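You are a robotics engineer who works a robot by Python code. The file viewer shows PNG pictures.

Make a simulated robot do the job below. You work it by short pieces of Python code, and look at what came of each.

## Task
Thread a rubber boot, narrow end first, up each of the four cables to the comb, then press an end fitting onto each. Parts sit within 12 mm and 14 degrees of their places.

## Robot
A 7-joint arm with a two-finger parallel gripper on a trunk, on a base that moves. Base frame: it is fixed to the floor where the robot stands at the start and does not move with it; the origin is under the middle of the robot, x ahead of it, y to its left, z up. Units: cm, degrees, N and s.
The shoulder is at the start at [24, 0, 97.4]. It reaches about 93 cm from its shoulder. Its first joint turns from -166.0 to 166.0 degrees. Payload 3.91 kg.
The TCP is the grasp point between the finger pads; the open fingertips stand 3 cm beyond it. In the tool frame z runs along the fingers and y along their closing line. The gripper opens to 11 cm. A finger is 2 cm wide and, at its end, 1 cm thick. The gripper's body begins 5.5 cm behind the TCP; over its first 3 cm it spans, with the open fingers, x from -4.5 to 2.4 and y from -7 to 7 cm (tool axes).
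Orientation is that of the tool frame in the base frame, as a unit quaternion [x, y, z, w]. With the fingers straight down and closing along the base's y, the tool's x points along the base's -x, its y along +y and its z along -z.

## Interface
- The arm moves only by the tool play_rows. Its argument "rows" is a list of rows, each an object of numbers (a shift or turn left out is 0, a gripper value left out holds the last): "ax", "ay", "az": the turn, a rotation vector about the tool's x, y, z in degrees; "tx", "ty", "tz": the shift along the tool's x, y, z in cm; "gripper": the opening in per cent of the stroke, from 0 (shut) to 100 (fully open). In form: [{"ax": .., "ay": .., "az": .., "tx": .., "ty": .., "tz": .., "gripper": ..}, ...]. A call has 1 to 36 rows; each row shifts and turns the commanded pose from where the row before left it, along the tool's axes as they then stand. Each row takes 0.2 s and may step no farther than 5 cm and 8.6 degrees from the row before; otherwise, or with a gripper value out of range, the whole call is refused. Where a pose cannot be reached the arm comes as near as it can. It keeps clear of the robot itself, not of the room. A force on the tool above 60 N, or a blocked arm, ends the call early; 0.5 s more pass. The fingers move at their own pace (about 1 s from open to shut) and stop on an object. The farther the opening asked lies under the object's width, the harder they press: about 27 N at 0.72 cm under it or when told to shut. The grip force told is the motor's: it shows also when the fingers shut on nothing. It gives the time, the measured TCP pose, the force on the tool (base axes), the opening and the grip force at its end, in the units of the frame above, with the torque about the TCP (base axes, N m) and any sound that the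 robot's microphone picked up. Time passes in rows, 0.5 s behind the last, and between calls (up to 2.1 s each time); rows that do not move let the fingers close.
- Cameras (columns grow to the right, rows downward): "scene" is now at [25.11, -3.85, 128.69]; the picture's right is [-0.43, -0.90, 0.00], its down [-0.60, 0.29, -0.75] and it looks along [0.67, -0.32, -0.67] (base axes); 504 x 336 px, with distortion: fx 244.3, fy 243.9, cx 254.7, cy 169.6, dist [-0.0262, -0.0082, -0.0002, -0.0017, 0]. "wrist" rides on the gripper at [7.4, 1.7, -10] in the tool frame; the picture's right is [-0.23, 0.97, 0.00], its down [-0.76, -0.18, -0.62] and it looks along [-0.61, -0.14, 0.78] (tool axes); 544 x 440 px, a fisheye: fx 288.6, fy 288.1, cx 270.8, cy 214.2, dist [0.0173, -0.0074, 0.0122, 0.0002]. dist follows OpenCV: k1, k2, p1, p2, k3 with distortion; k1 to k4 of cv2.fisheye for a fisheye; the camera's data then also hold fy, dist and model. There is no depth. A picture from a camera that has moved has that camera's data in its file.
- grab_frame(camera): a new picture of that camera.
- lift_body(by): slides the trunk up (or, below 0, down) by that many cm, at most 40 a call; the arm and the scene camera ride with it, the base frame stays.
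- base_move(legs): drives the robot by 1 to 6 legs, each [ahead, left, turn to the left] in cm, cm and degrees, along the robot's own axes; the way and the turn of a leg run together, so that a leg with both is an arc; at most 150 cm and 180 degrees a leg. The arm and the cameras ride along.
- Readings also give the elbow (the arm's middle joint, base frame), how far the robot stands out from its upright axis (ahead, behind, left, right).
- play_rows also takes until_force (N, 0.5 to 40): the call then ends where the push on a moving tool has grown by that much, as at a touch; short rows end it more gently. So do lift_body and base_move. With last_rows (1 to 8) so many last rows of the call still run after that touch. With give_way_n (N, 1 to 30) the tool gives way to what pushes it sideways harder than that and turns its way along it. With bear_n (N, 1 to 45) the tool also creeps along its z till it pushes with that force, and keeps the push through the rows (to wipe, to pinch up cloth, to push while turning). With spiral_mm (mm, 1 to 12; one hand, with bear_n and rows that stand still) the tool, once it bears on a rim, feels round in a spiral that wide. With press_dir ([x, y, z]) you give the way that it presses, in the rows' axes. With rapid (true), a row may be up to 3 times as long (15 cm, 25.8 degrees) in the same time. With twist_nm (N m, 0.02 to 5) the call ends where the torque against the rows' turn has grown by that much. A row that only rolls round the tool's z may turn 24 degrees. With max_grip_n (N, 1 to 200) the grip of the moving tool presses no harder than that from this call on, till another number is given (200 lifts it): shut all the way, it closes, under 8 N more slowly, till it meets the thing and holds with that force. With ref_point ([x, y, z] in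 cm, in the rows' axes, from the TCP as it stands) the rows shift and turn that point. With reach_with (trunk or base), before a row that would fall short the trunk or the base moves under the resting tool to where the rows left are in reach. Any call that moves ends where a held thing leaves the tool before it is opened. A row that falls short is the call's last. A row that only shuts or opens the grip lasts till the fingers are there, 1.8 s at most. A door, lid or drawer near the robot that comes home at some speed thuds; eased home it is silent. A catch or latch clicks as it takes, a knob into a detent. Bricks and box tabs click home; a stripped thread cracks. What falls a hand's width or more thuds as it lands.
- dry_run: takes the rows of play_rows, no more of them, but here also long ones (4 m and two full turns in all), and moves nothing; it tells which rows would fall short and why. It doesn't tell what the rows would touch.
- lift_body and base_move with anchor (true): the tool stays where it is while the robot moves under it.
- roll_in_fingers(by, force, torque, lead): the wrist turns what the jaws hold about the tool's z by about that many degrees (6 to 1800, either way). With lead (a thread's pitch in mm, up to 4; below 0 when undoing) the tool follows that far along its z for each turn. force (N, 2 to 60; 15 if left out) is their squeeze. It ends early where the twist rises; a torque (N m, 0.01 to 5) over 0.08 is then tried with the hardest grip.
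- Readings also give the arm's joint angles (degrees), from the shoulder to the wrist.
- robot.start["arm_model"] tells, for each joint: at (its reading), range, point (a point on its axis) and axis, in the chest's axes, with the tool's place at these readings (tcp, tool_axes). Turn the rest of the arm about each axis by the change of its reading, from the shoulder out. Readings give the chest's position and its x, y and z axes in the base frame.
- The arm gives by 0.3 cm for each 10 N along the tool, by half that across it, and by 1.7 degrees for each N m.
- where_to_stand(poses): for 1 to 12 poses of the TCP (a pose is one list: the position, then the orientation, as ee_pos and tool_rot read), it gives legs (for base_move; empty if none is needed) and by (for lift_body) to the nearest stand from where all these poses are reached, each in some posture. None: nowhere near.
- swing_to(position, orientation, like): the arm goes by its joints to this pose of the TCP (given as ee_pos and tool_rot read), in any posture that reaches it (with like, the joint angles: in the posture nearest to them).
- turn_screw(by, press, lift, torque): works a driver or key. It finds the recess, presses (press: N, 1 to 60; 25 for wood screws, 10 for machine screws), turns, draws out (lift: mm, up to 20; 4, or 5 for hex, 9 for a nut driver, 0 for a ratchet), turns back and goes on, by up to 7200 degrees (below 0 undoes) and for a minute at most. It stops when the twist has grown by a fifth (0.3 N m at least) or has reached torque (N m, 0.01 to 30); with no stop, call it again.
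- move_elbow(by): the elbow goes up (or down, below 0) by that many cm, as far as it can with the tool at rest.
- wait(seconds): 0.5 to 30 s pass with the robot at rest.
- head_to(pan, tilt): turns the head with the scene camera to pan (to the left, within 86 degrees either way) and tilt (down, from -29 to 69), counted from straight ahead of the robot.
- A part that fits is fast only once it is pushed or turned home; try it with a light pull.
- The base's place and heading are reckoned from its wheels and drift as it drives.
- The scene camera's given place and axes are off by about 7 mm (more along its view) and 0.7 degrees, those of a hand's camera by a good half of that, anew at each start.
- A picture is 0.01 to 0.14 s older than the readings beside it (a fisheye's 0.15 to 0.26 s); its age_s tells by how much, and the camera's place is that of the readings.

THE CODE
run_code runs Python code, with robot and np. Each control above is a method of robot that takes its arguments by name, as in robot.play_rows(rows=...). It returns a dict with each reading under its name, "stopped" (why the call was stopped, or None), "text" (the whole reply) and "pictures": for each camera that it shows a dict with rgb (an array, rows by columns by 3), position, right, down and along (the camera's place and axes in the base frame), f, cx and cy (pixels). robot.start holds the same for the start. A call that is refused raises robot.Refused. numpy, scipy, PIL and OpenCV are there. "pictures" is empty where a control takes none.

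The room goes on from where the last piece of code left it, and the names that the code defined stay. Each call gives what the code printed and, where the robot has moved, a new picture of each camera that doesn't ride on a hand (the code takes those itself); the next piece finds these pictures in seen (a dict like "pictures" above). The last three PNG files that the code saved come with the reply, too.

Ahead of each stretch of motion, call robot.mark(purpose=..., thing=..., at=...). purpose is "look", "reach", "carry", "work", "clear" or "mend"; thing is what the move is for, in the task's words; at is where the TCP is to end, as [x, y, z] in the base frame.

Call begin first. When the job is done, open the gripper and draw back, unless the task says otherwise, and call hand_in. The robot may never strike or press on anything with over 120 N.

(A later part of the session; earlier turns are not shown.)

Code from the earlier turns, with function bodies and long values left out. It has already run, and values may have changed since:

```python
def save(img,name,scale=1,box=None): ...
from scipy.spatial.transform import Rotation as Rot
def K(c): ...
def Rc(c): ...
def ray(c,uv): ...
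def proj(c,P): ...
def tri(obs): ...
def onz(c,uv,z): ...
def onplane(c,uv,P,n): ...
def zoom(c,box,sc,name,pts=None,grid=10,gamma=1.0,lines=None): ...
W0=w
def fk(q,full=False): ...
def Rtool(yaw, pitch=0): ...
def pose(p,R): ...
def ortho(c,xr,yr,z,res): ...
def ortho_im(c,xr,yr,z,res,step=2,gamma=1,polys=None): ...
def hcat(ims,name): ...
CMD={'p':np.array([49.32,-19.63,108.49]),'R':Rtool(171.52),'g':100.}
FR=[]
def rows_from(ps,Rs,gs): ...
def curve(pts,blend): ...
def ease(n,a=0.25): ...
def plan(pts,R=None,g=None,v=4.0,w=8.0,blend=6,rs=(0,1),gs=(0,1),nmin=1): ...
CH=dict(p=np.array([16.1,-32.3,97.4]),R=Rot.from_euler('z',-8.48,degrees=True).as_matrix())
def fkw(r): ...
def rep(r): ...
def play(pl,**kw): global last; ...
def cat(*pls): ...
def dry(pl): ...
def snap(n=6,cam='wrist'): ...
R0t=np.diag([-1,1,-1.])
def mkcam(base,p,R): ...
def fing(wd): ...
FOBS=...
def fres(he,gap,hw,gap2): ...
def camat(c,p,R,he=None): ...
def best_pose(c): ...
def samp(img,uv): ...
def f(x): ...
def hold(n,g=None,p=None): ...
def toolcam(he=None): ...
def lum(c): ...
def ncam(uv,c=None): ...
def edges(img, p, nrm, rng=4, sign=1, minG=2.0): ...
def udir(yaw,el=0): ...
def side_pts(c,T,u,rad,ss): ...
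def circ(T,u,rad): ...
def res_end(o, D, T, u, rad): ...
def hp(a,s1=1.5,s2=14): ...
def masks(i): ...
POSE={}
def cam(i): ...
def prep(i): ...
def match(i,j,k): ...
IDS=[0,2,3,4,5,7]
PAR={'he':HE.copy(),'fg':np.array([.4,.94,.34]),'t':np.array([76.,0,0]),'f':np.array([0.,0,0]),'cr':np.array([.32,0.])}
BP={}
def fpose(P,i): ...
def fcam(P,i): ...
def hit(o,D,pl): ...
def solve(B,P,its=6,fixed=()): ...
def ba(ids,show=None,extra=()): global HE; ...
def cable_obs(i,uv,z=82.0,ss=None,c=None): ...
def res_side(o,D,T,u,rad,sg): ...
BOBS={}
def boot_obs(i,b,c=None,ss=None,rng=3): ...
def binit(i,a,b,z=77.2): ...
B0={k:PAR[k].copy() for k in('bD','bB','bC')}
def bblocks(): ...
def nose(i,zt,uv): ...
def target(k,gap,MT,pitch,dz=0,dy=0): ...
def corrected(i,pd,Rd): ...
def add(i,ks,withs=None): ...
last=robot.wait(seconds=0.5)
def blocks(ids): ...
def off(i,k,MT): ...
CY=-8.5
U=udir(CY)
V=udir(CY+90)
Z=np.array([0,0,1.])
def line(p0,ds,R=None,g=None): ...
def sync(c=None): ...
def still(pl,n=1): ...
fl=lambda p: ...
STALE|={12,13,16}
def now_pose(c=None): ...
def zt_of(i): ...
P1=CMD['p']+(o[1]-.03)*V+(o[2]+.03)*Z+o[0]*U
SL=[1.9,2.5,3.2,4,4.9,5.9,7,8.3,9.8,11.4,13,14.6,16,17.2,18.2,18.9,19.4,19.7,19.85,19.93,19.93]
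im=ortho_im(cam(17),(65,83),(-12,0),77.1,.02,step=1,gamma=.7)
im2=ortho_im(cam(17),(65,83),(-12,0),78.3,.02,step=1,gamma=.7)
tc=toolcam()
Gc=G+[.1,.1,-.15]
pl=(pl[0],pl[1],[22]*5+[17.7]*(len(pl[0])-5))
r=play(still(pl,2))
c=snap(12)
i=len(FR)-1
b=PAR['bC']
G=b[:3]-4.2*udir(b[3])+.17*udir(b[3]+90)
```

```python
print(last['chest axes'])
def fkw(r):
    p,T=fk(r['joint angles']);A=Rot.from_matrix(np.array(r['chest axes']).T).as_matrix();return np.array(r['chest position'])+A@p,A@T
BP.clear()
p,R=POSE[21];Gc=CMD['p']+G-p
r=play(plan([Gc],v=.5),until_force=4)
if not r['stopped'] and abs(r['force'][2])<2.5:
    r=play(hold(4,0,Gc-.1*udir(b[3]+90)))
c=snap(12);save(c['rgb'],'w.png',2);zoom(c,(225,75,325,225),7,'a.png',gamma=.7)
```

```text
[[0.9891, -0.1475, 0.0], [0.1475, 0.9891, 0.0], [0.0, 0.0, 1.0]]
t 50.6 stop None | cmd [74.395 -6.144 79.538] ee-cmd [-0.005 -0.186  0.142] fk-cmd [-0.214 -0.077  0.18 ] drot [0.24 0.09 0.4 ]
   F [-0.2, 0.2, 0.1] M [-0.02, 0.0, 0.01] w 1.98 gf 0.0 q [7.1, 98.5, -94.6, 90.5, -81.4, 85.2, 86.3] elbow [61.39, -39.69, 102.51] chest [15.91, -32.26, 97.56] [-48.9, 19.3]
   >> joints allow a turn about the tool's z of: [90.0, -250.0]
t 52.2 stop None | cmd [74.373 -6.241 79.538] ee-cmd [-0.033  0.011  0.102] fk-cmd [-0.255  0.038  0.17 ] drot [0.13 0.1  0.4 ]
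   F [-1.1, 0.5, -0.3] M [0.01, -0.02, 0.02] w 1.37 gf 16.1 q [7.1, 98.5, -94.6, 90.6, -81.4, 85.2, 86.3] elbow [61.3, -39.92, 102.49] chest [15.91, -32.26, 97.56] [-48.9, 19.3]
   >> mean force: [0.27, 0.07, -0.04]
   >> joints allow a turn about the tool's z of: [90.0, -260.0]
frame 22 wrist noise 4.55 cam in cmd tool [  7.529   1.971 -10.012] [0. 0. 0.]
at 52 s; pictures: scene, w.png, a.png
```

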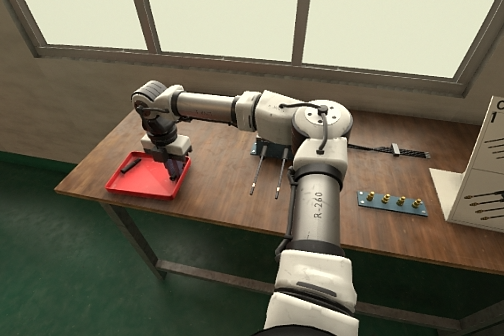

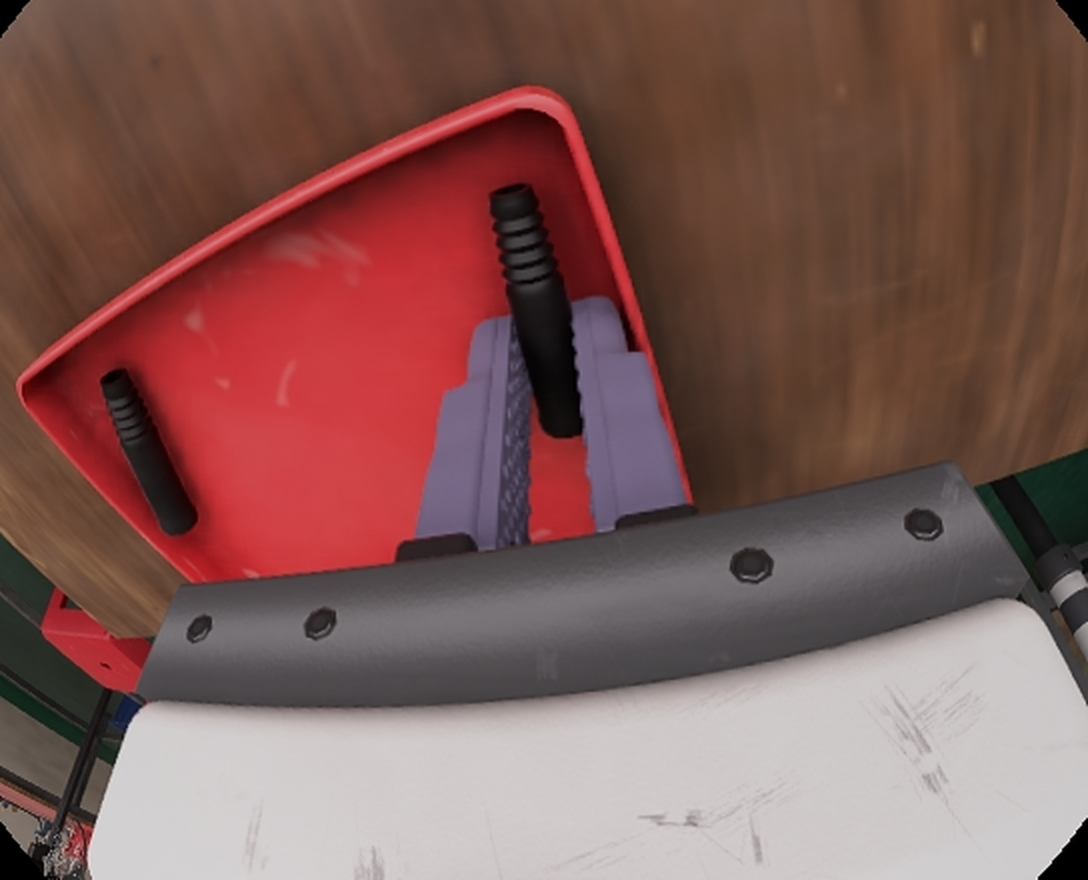

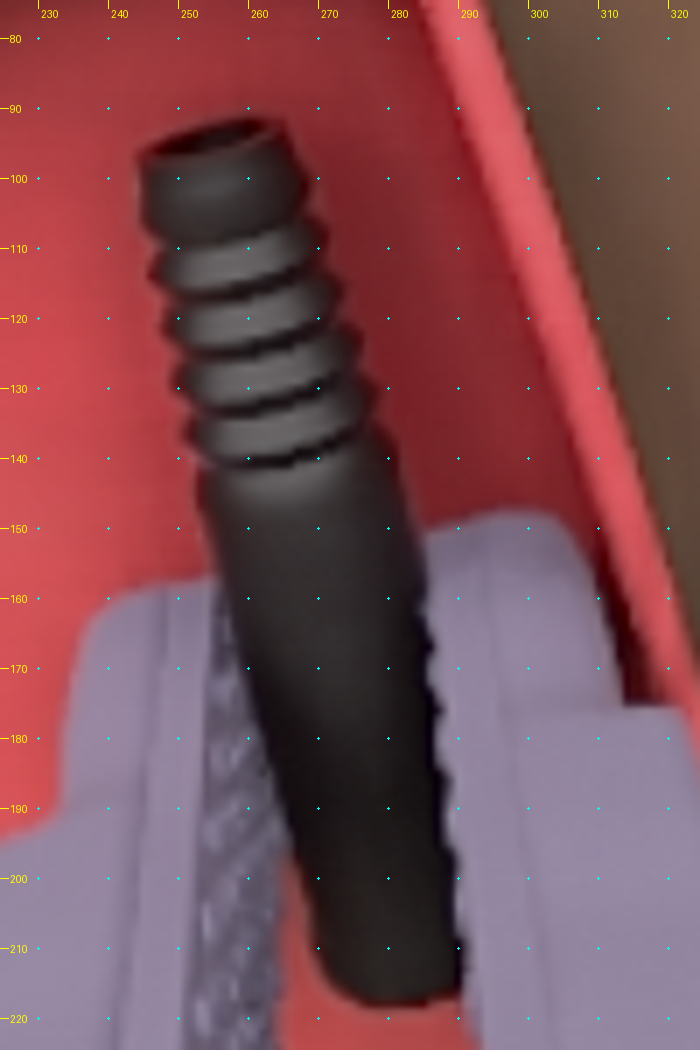

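```python
STALE.discard(21)
add(22,[]);
PAR['bA']=binit(22,(57.5,187),(89,260),77.1);B0['bA']=PAR['bA'].copy()
for _ in range(2):
    for j in(21,22): BOBS[(j,'bA')]=boot_obs(j,PAR['bA'],ss=np.arange(2.5,5.2,.15))
    BOBS[(0,'bA')]=boot_obs(0,PAR['bA'],ss=np.arange(2.4,4,.1))
    ba(IDS,show=[21,22],extra=bblocks()+[(('same',),['bA','bB'],lambda P:(P['bA']-P['bB'])[[2,4]]/[.03,.3],0)])
print('zt',zt_of(17),zt_of(22));print('second was',off(18,1,nose(18,zt_of(17),(256.5,104.2))))
uvm=(254.6,94.2);MT=nose(22,zt_of(22),uvm)
pd,Rd=target(2,.7,MT,1.6)
robot.mark(purpose='carry',thing='rubber boot',at=fl(pd))
Rcorr=Rot.from_rotvec([-.2,0,-.2],degrees=True).as_matrix()
pc=pd+[0,.02,-.03]
pl=plan([CMD['p']+8.5*Z,pc+4*Z-1.5*U+3*V,pc],Rcorr@Rd,rs=(.1,.85),blend=5)
r=play(still(pl,2))
c=snap(16);i=len(FR)-1
add(i,[0,1,2,3],[5,7,11,12,18,21]);ba(IDS,show=[i],extra=bblocks())
MT=nose(i,zt_of(22),uvm);print('off',off(i,2,MT))
save(c['rgb'],'w.png',2);zoom(c,(205,20,305,135),8,'a.png',gamma=.6,pts=[proj(cam(i),PAR[('c',2)][:3]),proj(toolcam(),MT)])
```

```text
[(0, 20, 0), (2, 0, 0), (3, 0, 0), (4, 0, 0), (5, 30, 0), (7, 46, 0), (10, 24, 0), (11, 54, 0), (12, 64, 0), (13, 34, 0), (16, 47, 0), (17, 37, 0), (18, 41, 0), (21, 103, 0)]
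len 6.688704620133718
{'prior': 0.47, 'he': 0.69, 'pl': 0.36, 'cp': 0.04, 't': 0.71, 'f': 0.46, 'cab': 0.25, 'bp': 0.06, 'boot': 0.64, 'same': 1.65}
21 [ 0.045 -0.01  -0.041 -0.016  0.025  0.062] +- [0.023 0.024 0.016 0.026 0.027 0.024]
22 [ 0.033 -0.01  -0.006 -0.017  0.004 -0.032] +- [0.023 0.023 0.016 0.026 0.027 0.024]
he [ 0.031 -0.277  0.031 -0.605  0.259  0.408] +- [0.032 0.019 0.06  0.036 0.051 0.058]
fg [0.169 0.929 0.124] +- [0.043 0.016 0.058]
t [76.074 -0.055  0.025] +- [0.058 0.034 0.03 ]
f [ 0.591 -0.018 -0.004] +- [0.179 0.094 0.049]
cr [ 0.307 -0.205] +- [0.003 0.056]
('c', 0) [ 64.26  -28.403  82.056  -8.557  -0.024] +- [0.036 0.031 0.06  0.17  0.675]
('c', 1) [ 63.371 -34.316  82.047  -8.376   0.268] +- [0.041 0.036 0.06  0.208 0.531]
('c', 2) [ 62.484 -40.233  82.033  -8.435   0.117] +- [0.046 0.044 0.062 0.544 0.754]
('c', 3) [ 61.645 -46.051  82.161  -7.838   0.526] +- [0.069 0.121 0.149 1.938 2.261]
bD [70.164  3.427 77.2   88.836 -0.   ] +- [1.    0.028 1.    5.    5.   ]
bB [ 78.2    -3.45   77.126 -39.193  -1.586] +- [0.024 0.026 0.062 0.117 0.31 ]
bC [ 78.52   -7.305  77.118 -12.32   -1.358] +- [0.02  0.027 0.06  0.148 0.223]
bA [ 79.703   6.032  77.182 -26.965  -1.699] +- [0.028 0.039 0.063 0.491 0.418]
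br [0.709] +- [0.004]
{'prior': 0.47, 'he': 0.69, 'pl': 0.37, 'cp': 0.04, 't': 0.71, 'f': 0.46, 'cab': 0.25, 'bp': 0.06, 'boot': 0.64, 'same': 1.55}
21 [ 0.045 -0.01  -0.041 -0.016  0.026  0.062] +- [0.023 0.024 0.016 0.026 0.027 0.024]
22 [ 0.033 -0.01  -0.006 -0.017  0.004 -0.032] +- [0.023 0.023 0.016 0.026 0.027 0.024]
he [ 0.031 -0.277  0.031 -0.605  0.258  0.408] +- [0.032 0.019 0.06  0.036 0.051 0.058]
fg [0.169 0.929 0.124] +- [0.043 0.016 0.058]
t [76.074 -0.055  0.026] +- [0.058 0.034 0.03 ]
f [ 0.591 -0.018 -0.004] +- [0.179 0.094 0.049]
cr [ 0.307 -0.204] +- [0.003 0.056]
('c', 0) [ 64.26  -28.403  82.056  -8.557  -0.024] +- [0.036 0.031 0.06  0.17  0.675]
('c', 1) [ 63.371 -34.316  82.047  -8.376   0.268] +- [0.041 0.036 0.06  0.208 0.531]
('c', 2) [ 62.484 -40.233  82.033  -8.435   0.117] +- [0.046 0.044 0.062 0.544 0.754]
('c', 3) [ 61.645 -46.051  82.161  -7.838   0.526] +- [0.069 0.121 0.149 1.938 2.261]
bD [70.164  3.427 77.2   88.836  0.   ] +- [1.    0.028 1.    5.    5.   ]
bB [ 78.2    -3.45   77.126 -39.193  -1.587] +- [0.024 0.026 0.062 0.117 0.307]
bC [ 78.52   -7.305  77.118 -12.319  -1.357] +- [0.02  0.027 0.06  0.148 0.223]
bA [ 79.703   6.031  77.179 -27.003  -1.683] +- [0.028 0.039 0.063 0.475 0.414]
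br [0.709] +- [0.004]
zt 2.301473605614399 2.5390514940979276
nose radii [0.494 0.496 0.504 0.525 0.55  0.571] M [3.831 0.041 2.301] -> [3.831 0.022 2.301] True
second was [ 0.575 -0.088 -0.053]
nose radii [0.483 0.488 0.496 0.508 0.53  0.549] M [4.235 0.05  2.539] -> [4.235 0.04  2.539] True
t 55.8 stop None | cmd [ 57.54  -39.434  84.423] ee-cmd [-0.     0.104 -0.133] fk-cmd [-0.261  0.076 -0.11 ] drot [-0.03  0.01  0.21]
   F [0.1, 0.4, -0.2] M [-0.02, 0.03, 0.02] w 1.37 gf 16.3 q [71.6, 96.6, -78.5, 138.2, -78.5, 92.2, 67.6] elbow [35.42, -68.3, 102.19] chest [15.9, -32.26, 97.51] [-48.9, 19.3]
   >> mean force: [-0.27, -0.18, -0.21]
   >> joints allow a turn about the tool's z of: [110.0, -240.0]
frame 23 wrist noise 4.65 cam in cmd tool [ 7.398  1.724 -9.785] [0. 0. 0.]
[(5, 39, 12), (7, 46, 16), (11, 50, 32), (12, 49, 22), (18, 64, 38), (21, 21, 0)]
{'prior': 0.48, 'he': 0.69, 'pl': 0.31, 'cp': 0.04, 't': 0.71, 'f': 0.46, 'cab': 0.26, 'bp': 0.11, 'boot': 0.61}
23 [ 0.106  0.08  -0.027  0.095  0.001 -0.003] +- [0.03  0.031 0.019 0.024 0.024 0.023]
he [ 0.046 -0.264  0.007 -0.615  0.215  0.447] +- [0.031 0.018 0.059 0.035 0.045 0.051]
fg [0.178 0.931 0.144] +- [0.043 0.016 0.058]
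t [76.078 -0.058  0.021] +- [0.057 0.033 0.029]
f [ 0.443 -0.014  0.015] +- [0.163 0.09  0.041]
cr [ 0.307 -0.194] +- [0.003 0.055]
('c', 0) [ 64.229 -28.437  82.074  -8.616   0.04 ] +- [0.033 0.026 0.059 0.166 0.668]
('c', 1) [ 63.327 -34.359  82.061  -8.431   0.27 ] +- [0.036 0.03  0.059 0.205 0.53 ]
('c', 2) [ 62.434 -40.284  82.051  -8.559   0.024] +- [0.04  0.035 0.059 0.227 0.372]
('c', 3) [ 61.546 -46.203  82.065  -8.677  -0.293] +- [0.046 0.042 0.064 0.619 1.074]
bD [70.164  3.427 77.2   88.836  0.   ] +- [1.    0.028 1.    5.    5.   ]
bB [ 78.199  -3.452  77.101 -39.313  -1.947] +- [0.024 0.026 0.062 0.112 0.319]
bC [ 78.517  -7.316  77.121 -12.377  -1.36 ] +- [0.02  0.027 0.06  0.144 0.222]
bA [ 79.607   5.868  77.441 -31.149   3.096] +- [0.037 0.057 0.084 1.098 1.178]
br [0.71] +- [0.004]
nose radii [0.494 0.497 0.504 0.518 0.54  0.561] M [4.241 0.054 2.551] -> [4.241 0.038 2.551] True
off [ 0.708 -0.205  0.231]
at 56 s; pictures: scene, w.png, a.png
```

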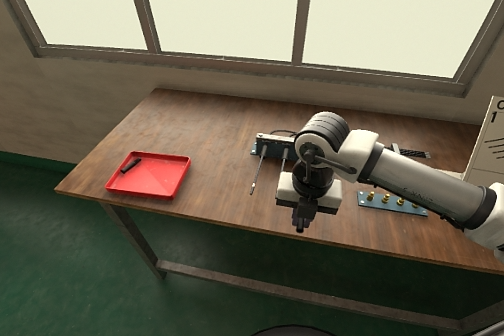

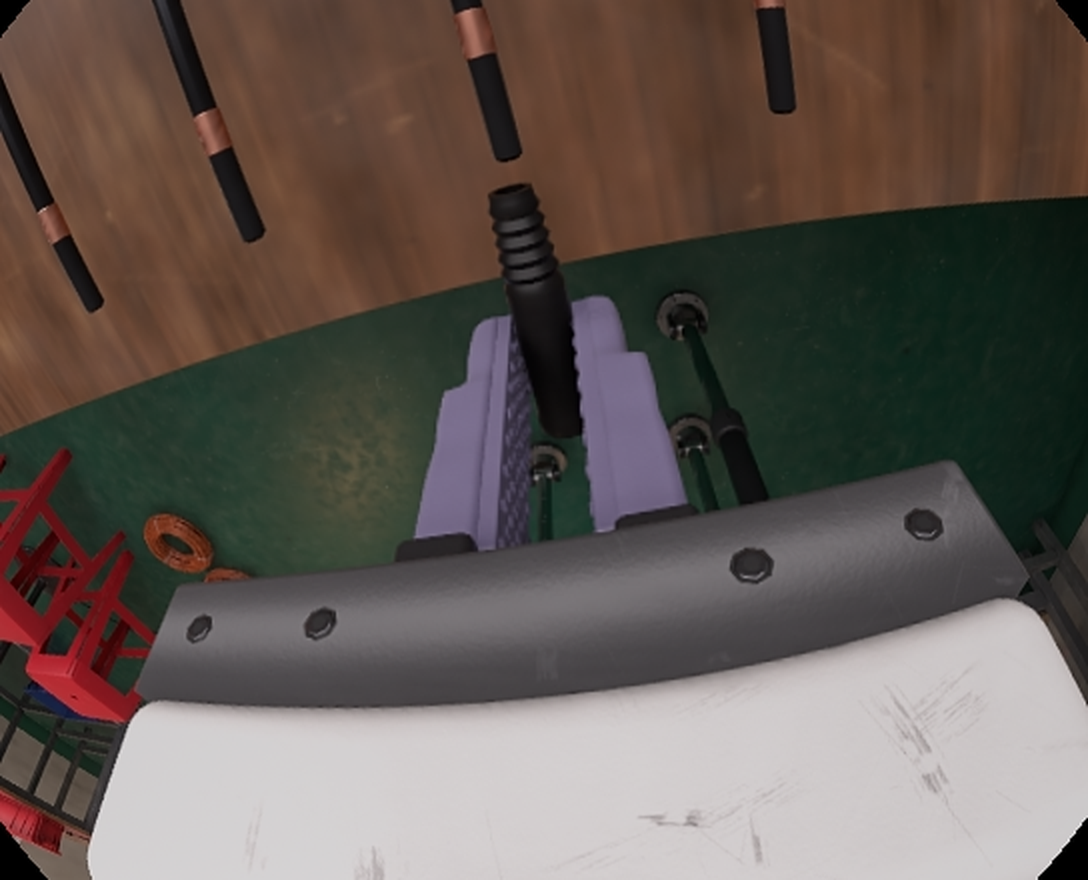

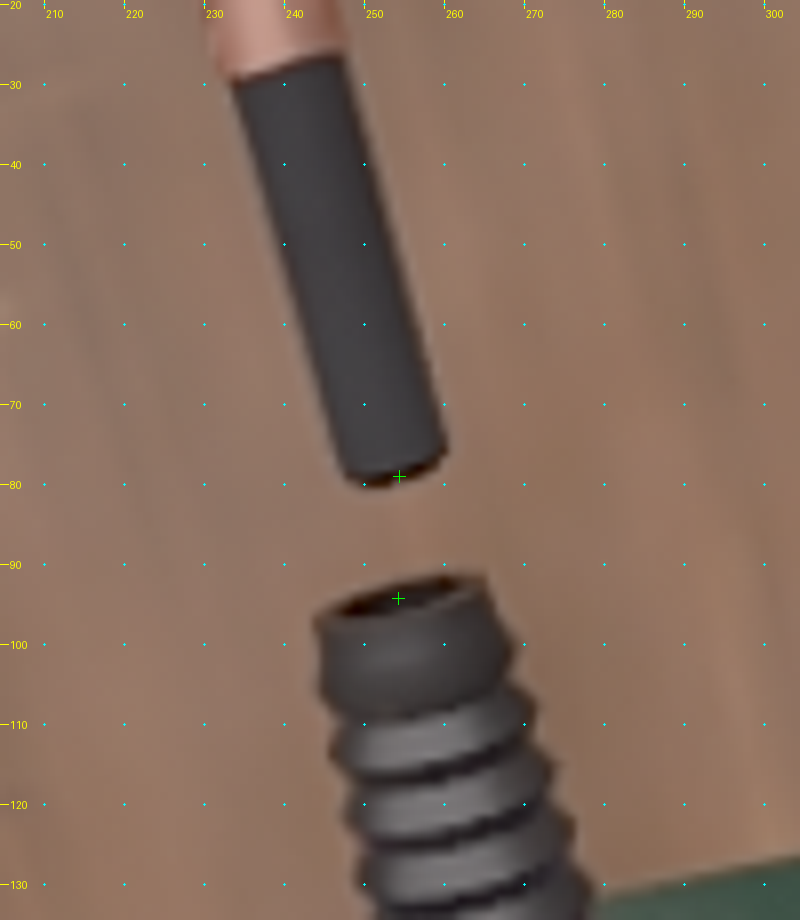

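```python
SAME=[(('same',),['bA','bB'],lambda P:(P['bA']-P['bB'])[[2,4]]/[.03,.3],0)]
o=off(23,2,MT)
P1=CMD['p']+(o[1]+.01)*V+(o[2]-.01)*Z+o[0]*U
robot.mark(purpose='work',thing='rubber boot',at=fl(P1+19.9*U))
r=play(line(P1,[-.55,-.35,-.35,-.35]))
c=snap(16);i=len(FR)-1
add(i,[0,1,2,3],[11,18,23]);ba(IDS,show=[i],extra=bblocks()+SAME)
MT=nose(i,zt_of(22),uvm);o=off(i,2,MT);print('off',o)
if np.hypot(o[1],o[2])<.13:
    P1=CMD['p']+o[1]*V+o[2]*Z+o[0]*U
    r=play(line(P1,[-.2,0,.2,.5,.9,1.4]),until_force=3)
    c=snap(8)
zoom(c,(195,0,315,135),7,'a.png',gamma=.6)
```

```text
t 56.7 stop None | cmd [ 57.865 -39.679  84.643] ee-cmd [-0.135 -0.121  0.017] fk-cmd [-0.188 -0.077  0.092] drot [-0.03  0.01  0.21]
   F [-0.9, 0.8, -0.3] M [0.01, -0.01, 0.01] w 1.37 gf 15.7 q [71.8, 96.8, -78.0, 137.3, -78.1, 92.5, 66.5] elbow [35.29, -68.35, 102.45] chest [15.91, -32.26, 97.51] [-48.9, 19.3]
   >> mean force: [0.23, -0.38, -0.17]
   >> joints allow a turn about the tool's z of: [110.0, -240.0]
frame 24 wrist noise 5.38 cam in cmd tool [ 7.359  1.999 -9.964] [0. 0. 0.]
[(11, 48, 32), (18, 64, 37), (23, 102, 44)]
{'prior': 0.51, 'he': 0.7, 'pl': 0.22, 'cp': 0.07, 't': 0.71, 'f': 0.45, 'cab': 0.27, 'bp': 0.09, 'boot': 0.65, 'same': 1.45}
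24 [ 0.14   0.045 -0.013  0.096  0.02  -0.061] +- [0.026 0.027 0.017 0.022 0.023 0.022]
he [ 0.052 -0.253 -0.007 -0.615  0.172  0.5  ] +- [0.031 0.018 0.058 0.035 0.042 0.047]
fg [0.183 0.931 0.156] +- [0.043 0.016 0.058]
t [76.086 -0.056  0.005] +- [0.057 0.033 0.028]
f [ 0.371 -0.016  0.007] +- [0.156 0.089 0.039]
cr [ 0.307 -0.182] +- [0.003 0.055]
('c', 0) [ 64.203 -28.452  82.088  -8.685   0.305] +- [0.031 0.024 0.059 0.166 0.666]
('c', 1) [ 63.29  -34.376  82.075  -8.492   0.272] +- [0.034 0.027 0.059 0.204 0.53 ]
('c', 2) [ 62.39  -40.304  82.065  -8.577   0.089] +- [0.037 0.031 0.059 0.172 0.314]
('c', 3) [ 61.494 -46.227  82.078  -8.655  -0.166] +- [0.041 0.036 0.063 0.48  0.963]
bD [70.164  3.427 77.2   88.836  0.   ] +- [1.    0.028 1.    5.    5.   ]
bB [ 78.2    -3.45   77.132 -39.311  -1.576] +- [0.024 0.026 0.062 0.109 0.307]
bC [ 78.515  -7.327  77.125 -12.439  -1.355] +- [0.02  0.026 0.06  0.142 0.222]
bA [ 79.715   6.053  77.183 -27.145  -1.657] +- [0.027 0.037 0.063 0.473 0.414]
br [0.71] +- [0.004]
nose radii [0.495 0.498 0.503 0.518 0.541 0.562] M [4.25  0.061 2.531] -> [4.25  0.045 2.531] True
off [ 0.248  0.204 -0.194]
at 57 s; pictures: scene, a.png
```

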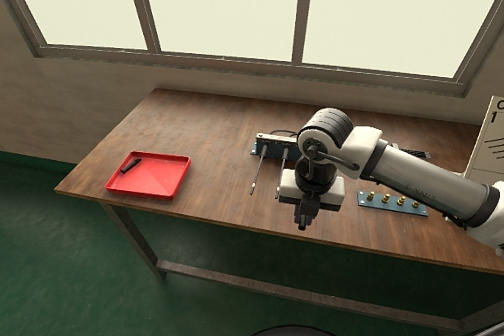

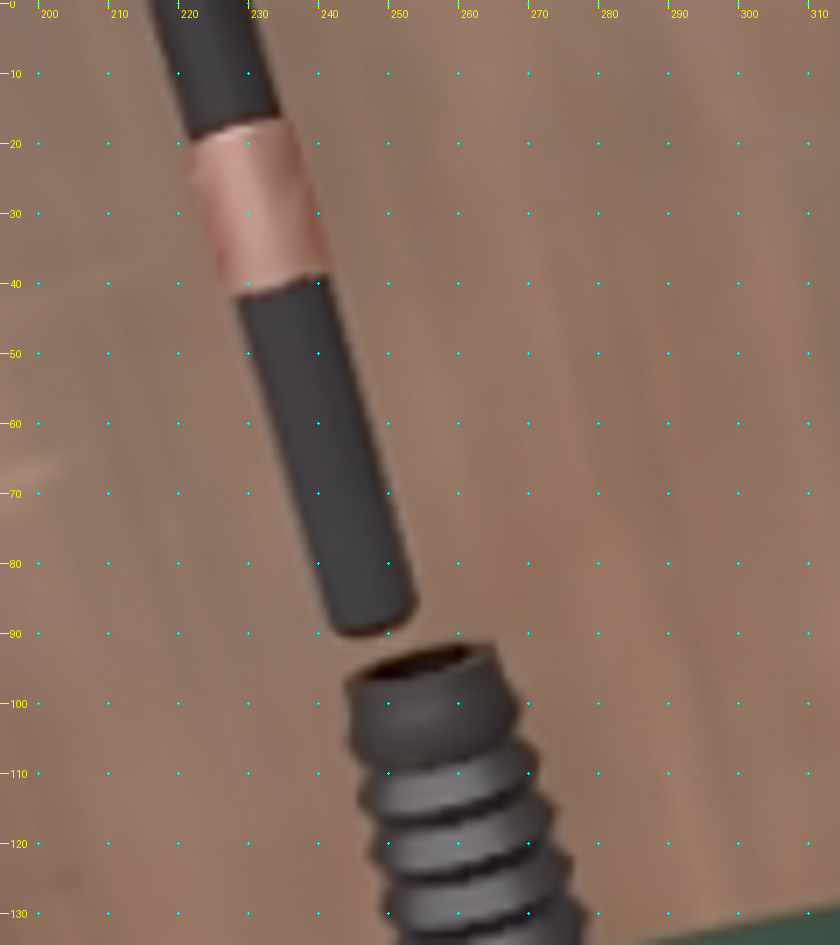

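```python
P1=CMD['p']+.65*o[1]*V+.65*o[2]*Z+o[0]*U
r=play(line(P1,[-.2]*4))
c=snap(16);i=len(FR)-1
add(i,[0,1,2,3],[18,23,24]);ba(IDS,show=[i],extra=bblocks()+SAME)
MT=nose(i,zt_of(22),uvm);o=off(i,2,MT);print('off',o)
if np.hypot(o[1],o[2])<.13:
    P1=CMD['p']+.6*o[1]*V+.6*o[2]*Z+o[0]*U
    r=play(line(P1,[-.05,.15,.45,.9,1.4]),until_force=3)
    c=snap(8)
zoom(c,(195,0,315,135),7,'a.png',gamma=.6)
```

```text
t 57.6 stop None | cmd [ 57.932 -39.555  84.517] ee-cmd [-0.022 -0.145 -0.047] fk-cmd [-0.171  0.063 -0.009] drot [-0.03  0.01  0.21]
   F [-0.7, -0.6, -0.5] M [0.01, -0.01, -0.01] w 1.37 gf 15.7 q [71.3, 96.7, -78.4, 137.3, -78.4, 92.3, 66.9] elbow [35.52, -68.33, 102.45] chest [15.91, -32.26, 97.51] [-48.9, 19.3]
   >> mean force: [0.16, 0.35, -0.05]
   >> joints allow a turn about the tool's z of: [110.0, -240.0]
frame 25 wrist noise 4.22 cam in cmd tool [ 7.412  1.751 -9.83 ] [0. 0. 0.]
[(18, 65, 37), (23, 101, 44), (24, 107, 43)]
{'prior': 0.52, 'he': 0.77, 'pl': 0.2, 'cp': 0.07, 't': 0.7, 'f': 0.43, 'cab': 0.3, 'bp': 0.09, 'boot': 0.65, 'same': 1.42}
25 [ 0.07   0.019 -0.003  0.017 -0.013 -0.076] +- [0.023 0.023 0.016 0.021 0.021 0.021]
he [ 0.054 -0.249 -0.011 -0.616  0.152  0.522] +- [0.031 0.017 0.058 0.034 0.04  0.044]
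fg [0.184 0.932 0.159] +- [0.043 0.016 0.057]
t [76.088 -0.058  0.001] +- [0.057 0.033 0.028]
f [ 0.379 -0.014  0.003] +- [0.153 0.089 0.038]
cr [ 0.307 -0.179] +- [0.003 0.055]
('c', 0) [ 64.197 -28.457  82.089  -8.744   0.968] +- [0.03  0.022 0.059 0.168 0.682]
('c', 1) [ 63.277 -34.381  82.078  -8.513   0.264] +- [0.032 0.025 0.059 0.203 0.529]
('c', 2) [ 62.376 -40.308  82.069  -8.563   0.132] +- [0.035 0.028 0.058 0.146 0.291]
('c', 3) [ 61.476 -46.231  82.08   -8.665  -0.117] +- [0.039 0.033 0.062 0.436 0.937]
bD [70.164  3.427 77.2   88.836  0.   ] +- [1.    0.028 1.    5.    5.   ]
bB [ 78.199  -3.452  77.133 -39.333  -1.58 ] +- [0.024 0.026 0.062 0.108 0.307]
bC [ 78.514  -7.332  77.126 -12.46   -1.357] +- [0.02  0.026 0.06  0.141 0.222]
bA [ 79.715   6.053  77.183 -27.164  -1.656] +- [0.027 0.037 0.063 0.473 0.414]
br [0.71] +- [0.004]
nose radii [0.495 0.497 0.505 0.518 0.54  0.562] M [4.251 0.064 2.53 ] -> [4.251 0.045 2.53 ] True
off [ 0.211 -0.031  0.023]
t 59.1 stop None | cmd [ 59.523 -39.812  84.531] ee-cmd [ 0.037 -0.208  0.169] fk-cmd [ 0.056 -0.273  0.136] drot [-0.03  0.01  0.21]
   F [0.4, -0.7, -0.7] M [0.02, 0.01, 0.01] w 1.37 gf 15.7 q [70.0, 96.4, -78.6, 134.3, -78.9, 93.0, 65.3] elbow [36.77, -68.4, 102.12] chest [16.12, -32.38, 97.43] [-48.9, 19.3]
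   >> joints allow a turn about the tool's z of: [110.0, -240.0]
frame 26 wrist noise 3.42 cam in cmd tool [  7.495   2.028 -10.203] [0. 0. 0.]
at 59 s; pictures: scene, a.png
```

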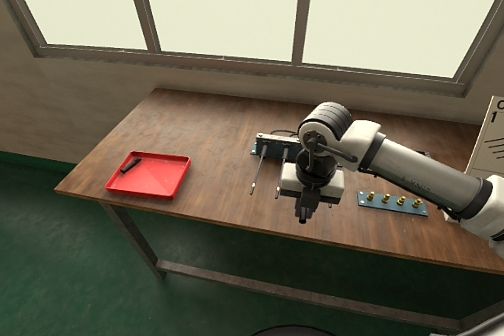

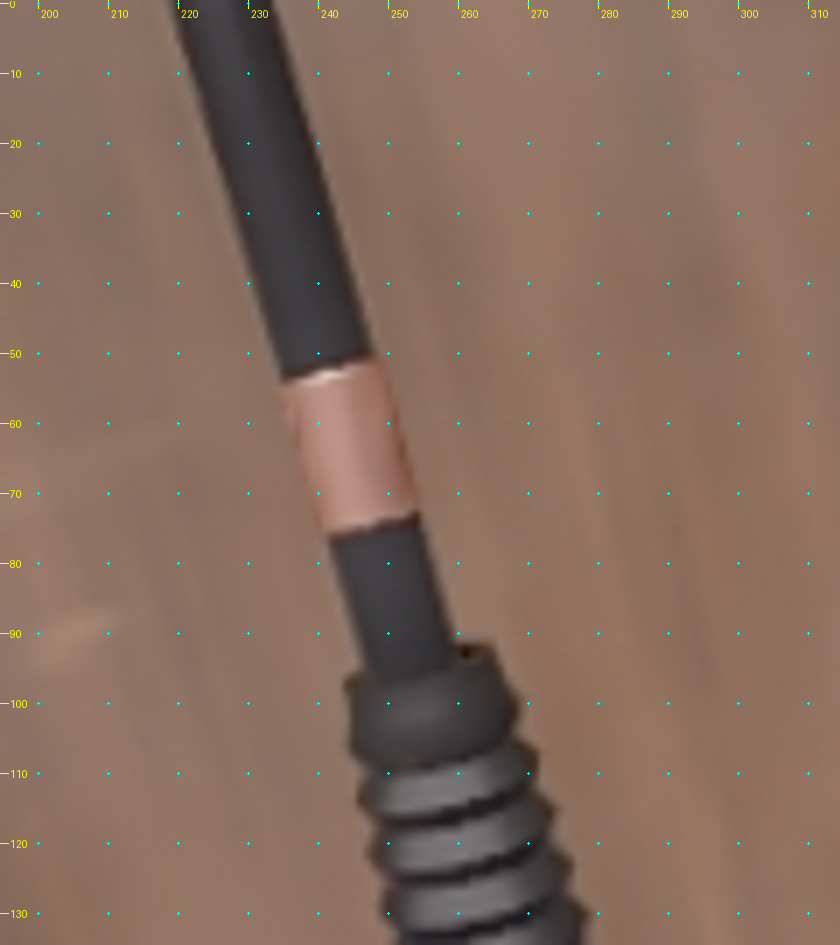

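```python
def fkw(r):
    p,T=fk(r['joint angles']);return CH['p']+CH['R']@p,CH['R']@T
BP.clear();ba(IDS,show=[4,11,17,18,21,22,23,24,25],extra=bblocks()+SAME)
RV=Rot.from_euler('z',-CY,degrees=True)
pd2,_=target(1,0,nose(18,zt_of(17),(256.5,104.2)),1.6);print('2nd: cmd-target',RV.apply(FR[20]['cmd']['p']-pd2))
MT=nose(25,zt_of(22),uvm);pd,_=target(2,0,MT,1.6);e=RV.apply(P1-pd);print('3rd',e)
def slide(P1,pend):
    ps=[P1+d*U+(pend-(P1+SL[-1]*U))*min(1,d/15) for d in SL];return ps,[CMD['R']]*len(ps),[CMD['g']]*len(ps)
ENDOFF=FR[20]['cmd']['p']-pd2-.05*Z-.04*V+.03*U
r=play(slide(P1,pd+ENDOFF))
c=snap(8);save(c['rgb'],'w.png',2);zoom(c,(195,40,315,175),7,'a.png',gamma=.6)
```

```text
{'prior': 0.44, 'he': 0.64, 'pl': 0.2, 'cp': 0.05, 't': 0.7, 'f': 0.43, 'cab': 0.3, 'bp': 0.08, 'boot': 0.65, 'same': 1.41}
4 [-0.041 -0.046 -0.024 -0.047 -0.057  0.063] +- [0.031 0.039 0.017 0.045 0.041 0.025]
11 [ 0.014 -0.01  -0.034 -0.021 -0.045 -0.027] +- [0.018 0.018 0.014 0.021 0.021 0.02 ]
17 [-0.022 -0.05  -0.048 -0.04   0.009  0.013] +- [0.027 0.032 0.017 0.028 0.03  0.021]
18 [ 0.012  0.015  0.015  0.01  -0.015 -0.042] +- [0.02  0.02  0.014 0.021 0.021 0.02 ]
21 [-0.011 -0.007  0.011 -0.053  0.027  0.077] +- [0.023 0.023 0.015 0.023 0.024 0.021]
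22 [-0.02  -0.013  0.038 -0.054  0.005 -0.018] +- [0.023 0.023 0.015 0.023 0.024 0.021]
23 [-0.001  0.07  -0.001  0.084  0.003  0.013] +- [0.023 0.023 0.016 0.021 0.021 0.02 ]
24 [ 0.09   0.046  0.008  0.096  0.024 -0.052] +- [0.023 0.023 0.016 0.021 0.021 0.02 ]
25 [ 0.037  0.022  0.019  0.018 -0.012 -0.076] +- [0.023 0.023 0.016 0.021 0.021 0.021]
he [ 0.038 -0.253  0.019 -0.62   0.171  0.498] +- [0.031 0.017 0.058 0.034 0.04  0.044]
fg [0.174 0.93  0.136] +- [0.043 0.016 0.057]
t [76.025 -0.064  0.001] +- [0.057 0.033 0.028]
f [ 0.328 -0.013  0.002] +- [0.153 0.089 0.038]
cr [ 0.307 -0.18 ] +- [0.003 0.055]
('c', 0) [ 64.237 -28.467  82.025  -8.729   1.137] +- [0.03  0.022 0.059 0.169 0.692]
('c', 1) [ 63.32  -34.391  82.016  -8.482   0.258] +- [0.032 0.025 0.059 0.203 0.529]
('c', 2) [ 62.422 -40.319  82.006  -8.532   0.127] +- [0.035 0.028 0.058 0.146 0.291]
('c', 3) [ 61.526 -46.241  82.018  -8.634  -0.122] +- [0.039 0.033 0.062 0.436 0.937]
bD [70.164  3.427 77.2   88.836  0.   ] +- [1.    0.028 1.    5.    5.   ]
bB [ 78.208  -3.441  77.071 -39.3    -1.586] +- [0.024 0.026 0.062 0.108 0.307]
bC [ 78.515  -7.328  77.064 -12.423  -1.359] +- [0.02  0.026 0.06  0.141 0.222]
bA [ 79.719   6.06   77.121 -27.125  -1.659] +- [0.027 0.037 0.063 0.473 0.414]
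br [0.71] +- [0.004]
nose radii [0.495 0.497 0.506 0.526 0.551 0.572] M [3.83  0.051 2.318] -> [3.83  0.031 2.318] True
2nd: cmd-target [19.968  0.04   0.097]
nose radii [0.495 0.497 0.505 0.518 0.54  0.562] M [4.234 0.061 2.558] -> [4.234 0.043 2.558] True
3rd [-0.038  0.03   0.086]
t 63.4 stop None | cmd [ 77.949 -42.597  84.492] ee-cmd [ 0.001  0.007 -0.032] fk-cmd [ 0.052 -0.006  0.008] drot [0.01 0.47 0.32]
   F [-2.8, 1.2, -1.3] M [0.01, 0.15, 0.01] w 1.37 gf 16.0 q [50.2, 96.5, -84.7, 97.3, -83.8, 93.6, 47.6] elbow [47.46, -62.41, 101.86] chest [16.11, -32.37, 97.43] [-48.9, 19.3]
   >> joints allow a turn about the tool's z of: [130.0, -220.0]
frame 27 wrist noise 3.26 cam in cmd tool [  7.562   1.89  -10.   ] [0. 0. 0.]
at 63 s; pictures: scene, w.png, a.png
```

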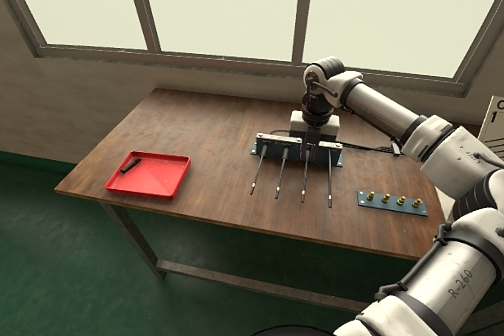

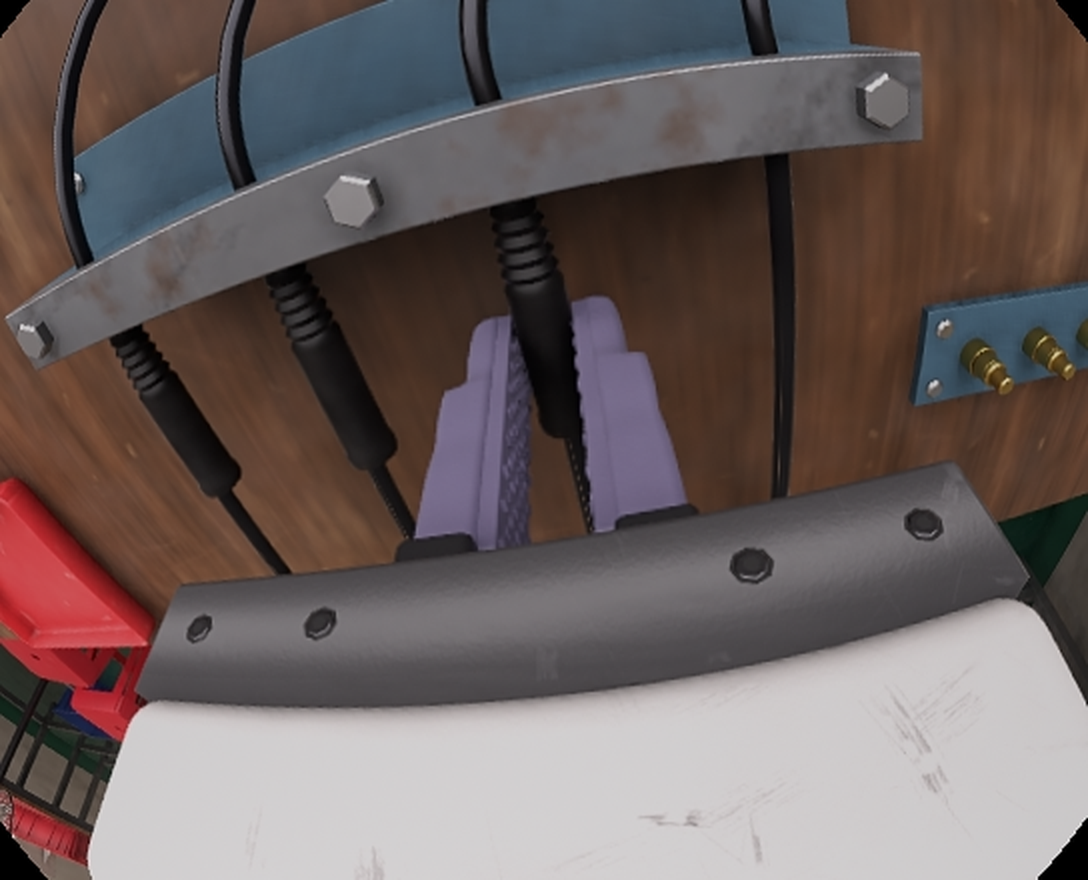

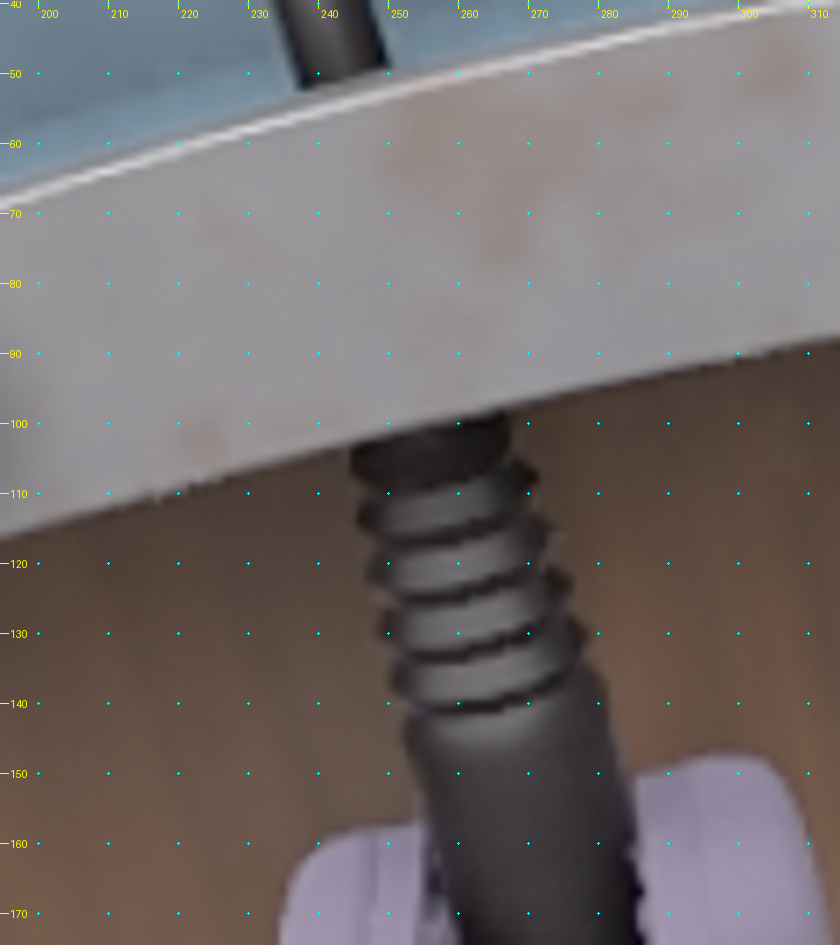

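```python
robot.mark(purpose='clear',thing='rubber boot',at=fl(CMD['p']))
r=play(hold(1,22));assert r['width']>2.1
def GA():
    b=PAR['bA'];G=b[:3]-3.3*udir(b[3])-.17*udir(b[3]+90);G[2]=79.53;return b,G
b,G=GA()
robot.mark(purpose='reach',thing='rubber boot',at=fl(G))
Gc=G+[0,.05,-.1]
pl=plan([CMD['p']+5*Z-.3*U,Gc+8*Z,Gc+2.6*Z],Rtool(b[3]-.2),rs=(.1,.85),blend=4)
pl=(pl[0],pl[1],[22]*5+[17.7]*(len(pl[0])-5))
dry(pl)
r=play(still(pl,2))
c=snap(12);i=len(FR)-1;add(i,[],[0,2,4,16,17,21,22]);BOBS[(i,'bA')]=boot_obs(i,PAR['bA'],rng=4);ba(IDS,show=[i],extra=bblocks()+SAME)
BOBS[(i,'bA')]=boot_obs(i,PAR['bA']);ba(IDS,show=[i],extra=bblocks()+SAME)
save(c['rgb'],'w.png',2)
b,G=GA()
for p,R in(POSE[i],now_pose()): print(R.T@(G-p),R.T@udir(b[3]))
Rg=Rtool(b[3]);fp=[[G+Rg@np.array([x,sy*y,0]) for x,y in[(1,1),(1,2.03),(-1,2.03),(-1,1),(1,1)]] for sy in(1,-1)]
hcat([ortho_im(cam(i),(71,84),(3,13),z_,.018,step=1,gamma=.7,polys=fp) for z_ in(77.15,78.3)],'b.png')
```

```text
t 64.2 stop None | cmd [ 77.949 -42.597  84.492] ee-cmd [0.061 0.007 0.178] fk-cmd [0.137 0.007 0.067] drot [ 0.19 -0.12  0.32]
   F [0.2, -0.2, 0.3] M [0.0, 0.0, 0.02] w 2.38 gf 0.0 q [50.3, 96.5, -84.6, 97.5, -84.1, 93.3, 47.7] elbow [47.51, -62.49, 101.89] chest [16.12, -32.38, 97.44] [-48.9, 19.3]
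   >> mean force: [-1.8, 0.12, -0.13]
   >> joints allow a turn about the tool's z of: [130.0, -220.0]
every row is in reach
t 68.5 stop None | cmd [76.705  7.463 82.03 ] ee-cmd [-0.115 -0.063 -0.09 ] fk-cmd [-0.094 -0.041 -0.054] drot [ 0.08 -0.14  0.36]
   F [0.0, -0.2, 0.0] M [0.01, 0.01, 0.02] w 1.98 gf 0.1 q [-16.7, 98.0, -94.7, 61.9, -80.9, 89.5, 96.7] elbow [60.86, -25.05, 102.2] chest [16.11, -32.38, 97.45] [-48.9, 19.3]
   >> mean force: [-0.23, 0.08, -0.41]
   >> joints allow a turn about the tool's z of: [70.0, -260.0]
frame 28 wrist noise 4.26 cam in cmd tool [  7.361   1.817 -10.01 ] [0. 0. 0.]
[(0, 0, 0), (2, 0, 0), (4, 0, 0), (16, 68, 0), (17, 36, 0), (21, 31, 0), (22, 7, 0)]
{'prior': 0.48, 'he': 0.62, 'pl': 0.27, 'cp': 0.04, 't': 0.7, 'f': 0.43, 'cab': 0.3, 'bp': 0.11, 'boot': 0.6, 'same': 1.75}
28 [-0.04  -0.041 -0.029 -0.105  0.086  0.038] +- [0.027 0.029 0.019 0.036 0.035 0.028]
he [ 0.047 -0.248  0.001 -0.618  0.168  0.501] +- [0.029 0.017 0.055 0.034 0.037 0.04 ]
fg [0.178 0.931 0.15 ] +- [0.043 0.016 0.056]
t [76.033 -0.052  0.016] +- [0.055 0.032 0.027]
f [ 0.286 -0.008  0.016] +- [0.151 0.089 0.038]
cr [ 0.306 -0.17 ] +- [0.003 0.054]
('c', 0) [ 64.244 -28.467  82.037  -8.721   0.971] +- [0.029 0.022 0.057 0.166 0.683]
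('c', 1) [ 63.326 -34.395  82.025  -8.489   0.269] +- [0.031 0.025 0.057 0.202 0.53 ]
('c', 2) [ 62.426 -40.327  82.014  -8.54    0.133] +- [0.034 0.027 0.057 0.144 0.291]
('c', 3) [ 61.529 -46.253  82.024  -8.643  -0.118] +- [0.037 0.032 0.06  0.436 0.937]
bD [70.164  3.427 77.2   88.836  0.   ] +- [1.    0.028 1.    5.    5.   ]
bB [ 78.218  -3.429  77.07  -39.335  -1.75 ] +- [0.022 0.023 0.059 0.102 0.264]
bC [ 78.516  -7.32   77.076 -12.442  -1.367] +- [0.02  0.024 0.058 0.139 0.222]
bA [ 79.793   6.19   77.037 -27.128  -1.371] +- [0.024 0.029 0.06  0.189 0.287]
br [0.709] +- [0.004]
{'prior': 0.48, 'he': 0.62, 'pl': 0.27, 'cp': 0.04, 't': 0.7, 'f': 0.43, 'cab': 0.3, 'bp': 0.11, 'boot': 0.59, 'same': 1.76}
28 [-0.04  -0.041 -0.029 -0.105  0.086  0.038] +- [0.027 0.029 0.019 0.036 0.035 0.028]
he [ 0.047 -0.248  0.001 -0.618  0.168  0.501] +- [0.029 0.017 0.055 0.034 0.037 0.04 ]
fg [0.178 0.931 0.15 ] +- [0.043 0.016 0.056]
t [76.033 -0.052  0.016] +- [0.055 0.032 0.027]
f [ 0.287 -0.008  0.016] +- [0.151 0.089 0.038]
cr [ 0.306 -0.168] +- [0.003 0.054]
('c', 0) [ 64.244 -28.467  82.037  -8.721   0.967] +- [0.029 0.022 0.057 0.166 0.683]
('c', 1) [ 63.326 -34.395  82.025  -8.489   0.269] +- [0.031 0.025 0.057 0.202 0.529]
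('c', 2) [ 62.426 -40.327  82.014  -8.54    0.133] +- [0.034 0.027 0.057 0.144 0.291]
('c', 3) [ 61.529 -46.253  82.024  -8.643  -0.118] +- [0.037 0.032 0.06  0.436 0.937]
bD [70.164  3.427 77.2   88.836  0.   ] +- [1.    0.028 1.    5.    5.   ]
bB [ 78.218  -3.429  77.071 -39.332  -1.736] +- [0.022 0.023 0.059 0.102 0.264]
bC [ 78.516  -7.32   77.076 -12.448  -1.371] +- [0.02  0.024 0.058 0.139 0.222]
bA [ 79.792   6.188  77.038 -27.159  -1.348] +- [0.024 0.029 0.06  0.191 0.288]
br [0.709] +- [0.004]
[ 0.103 -0.262  2.422] [1.    0.004 0.001]
[ 0.084 -0.202  2.451] [1.    0.004 0.002]
at 69 s; pictures: scene, w.png, b.png
```

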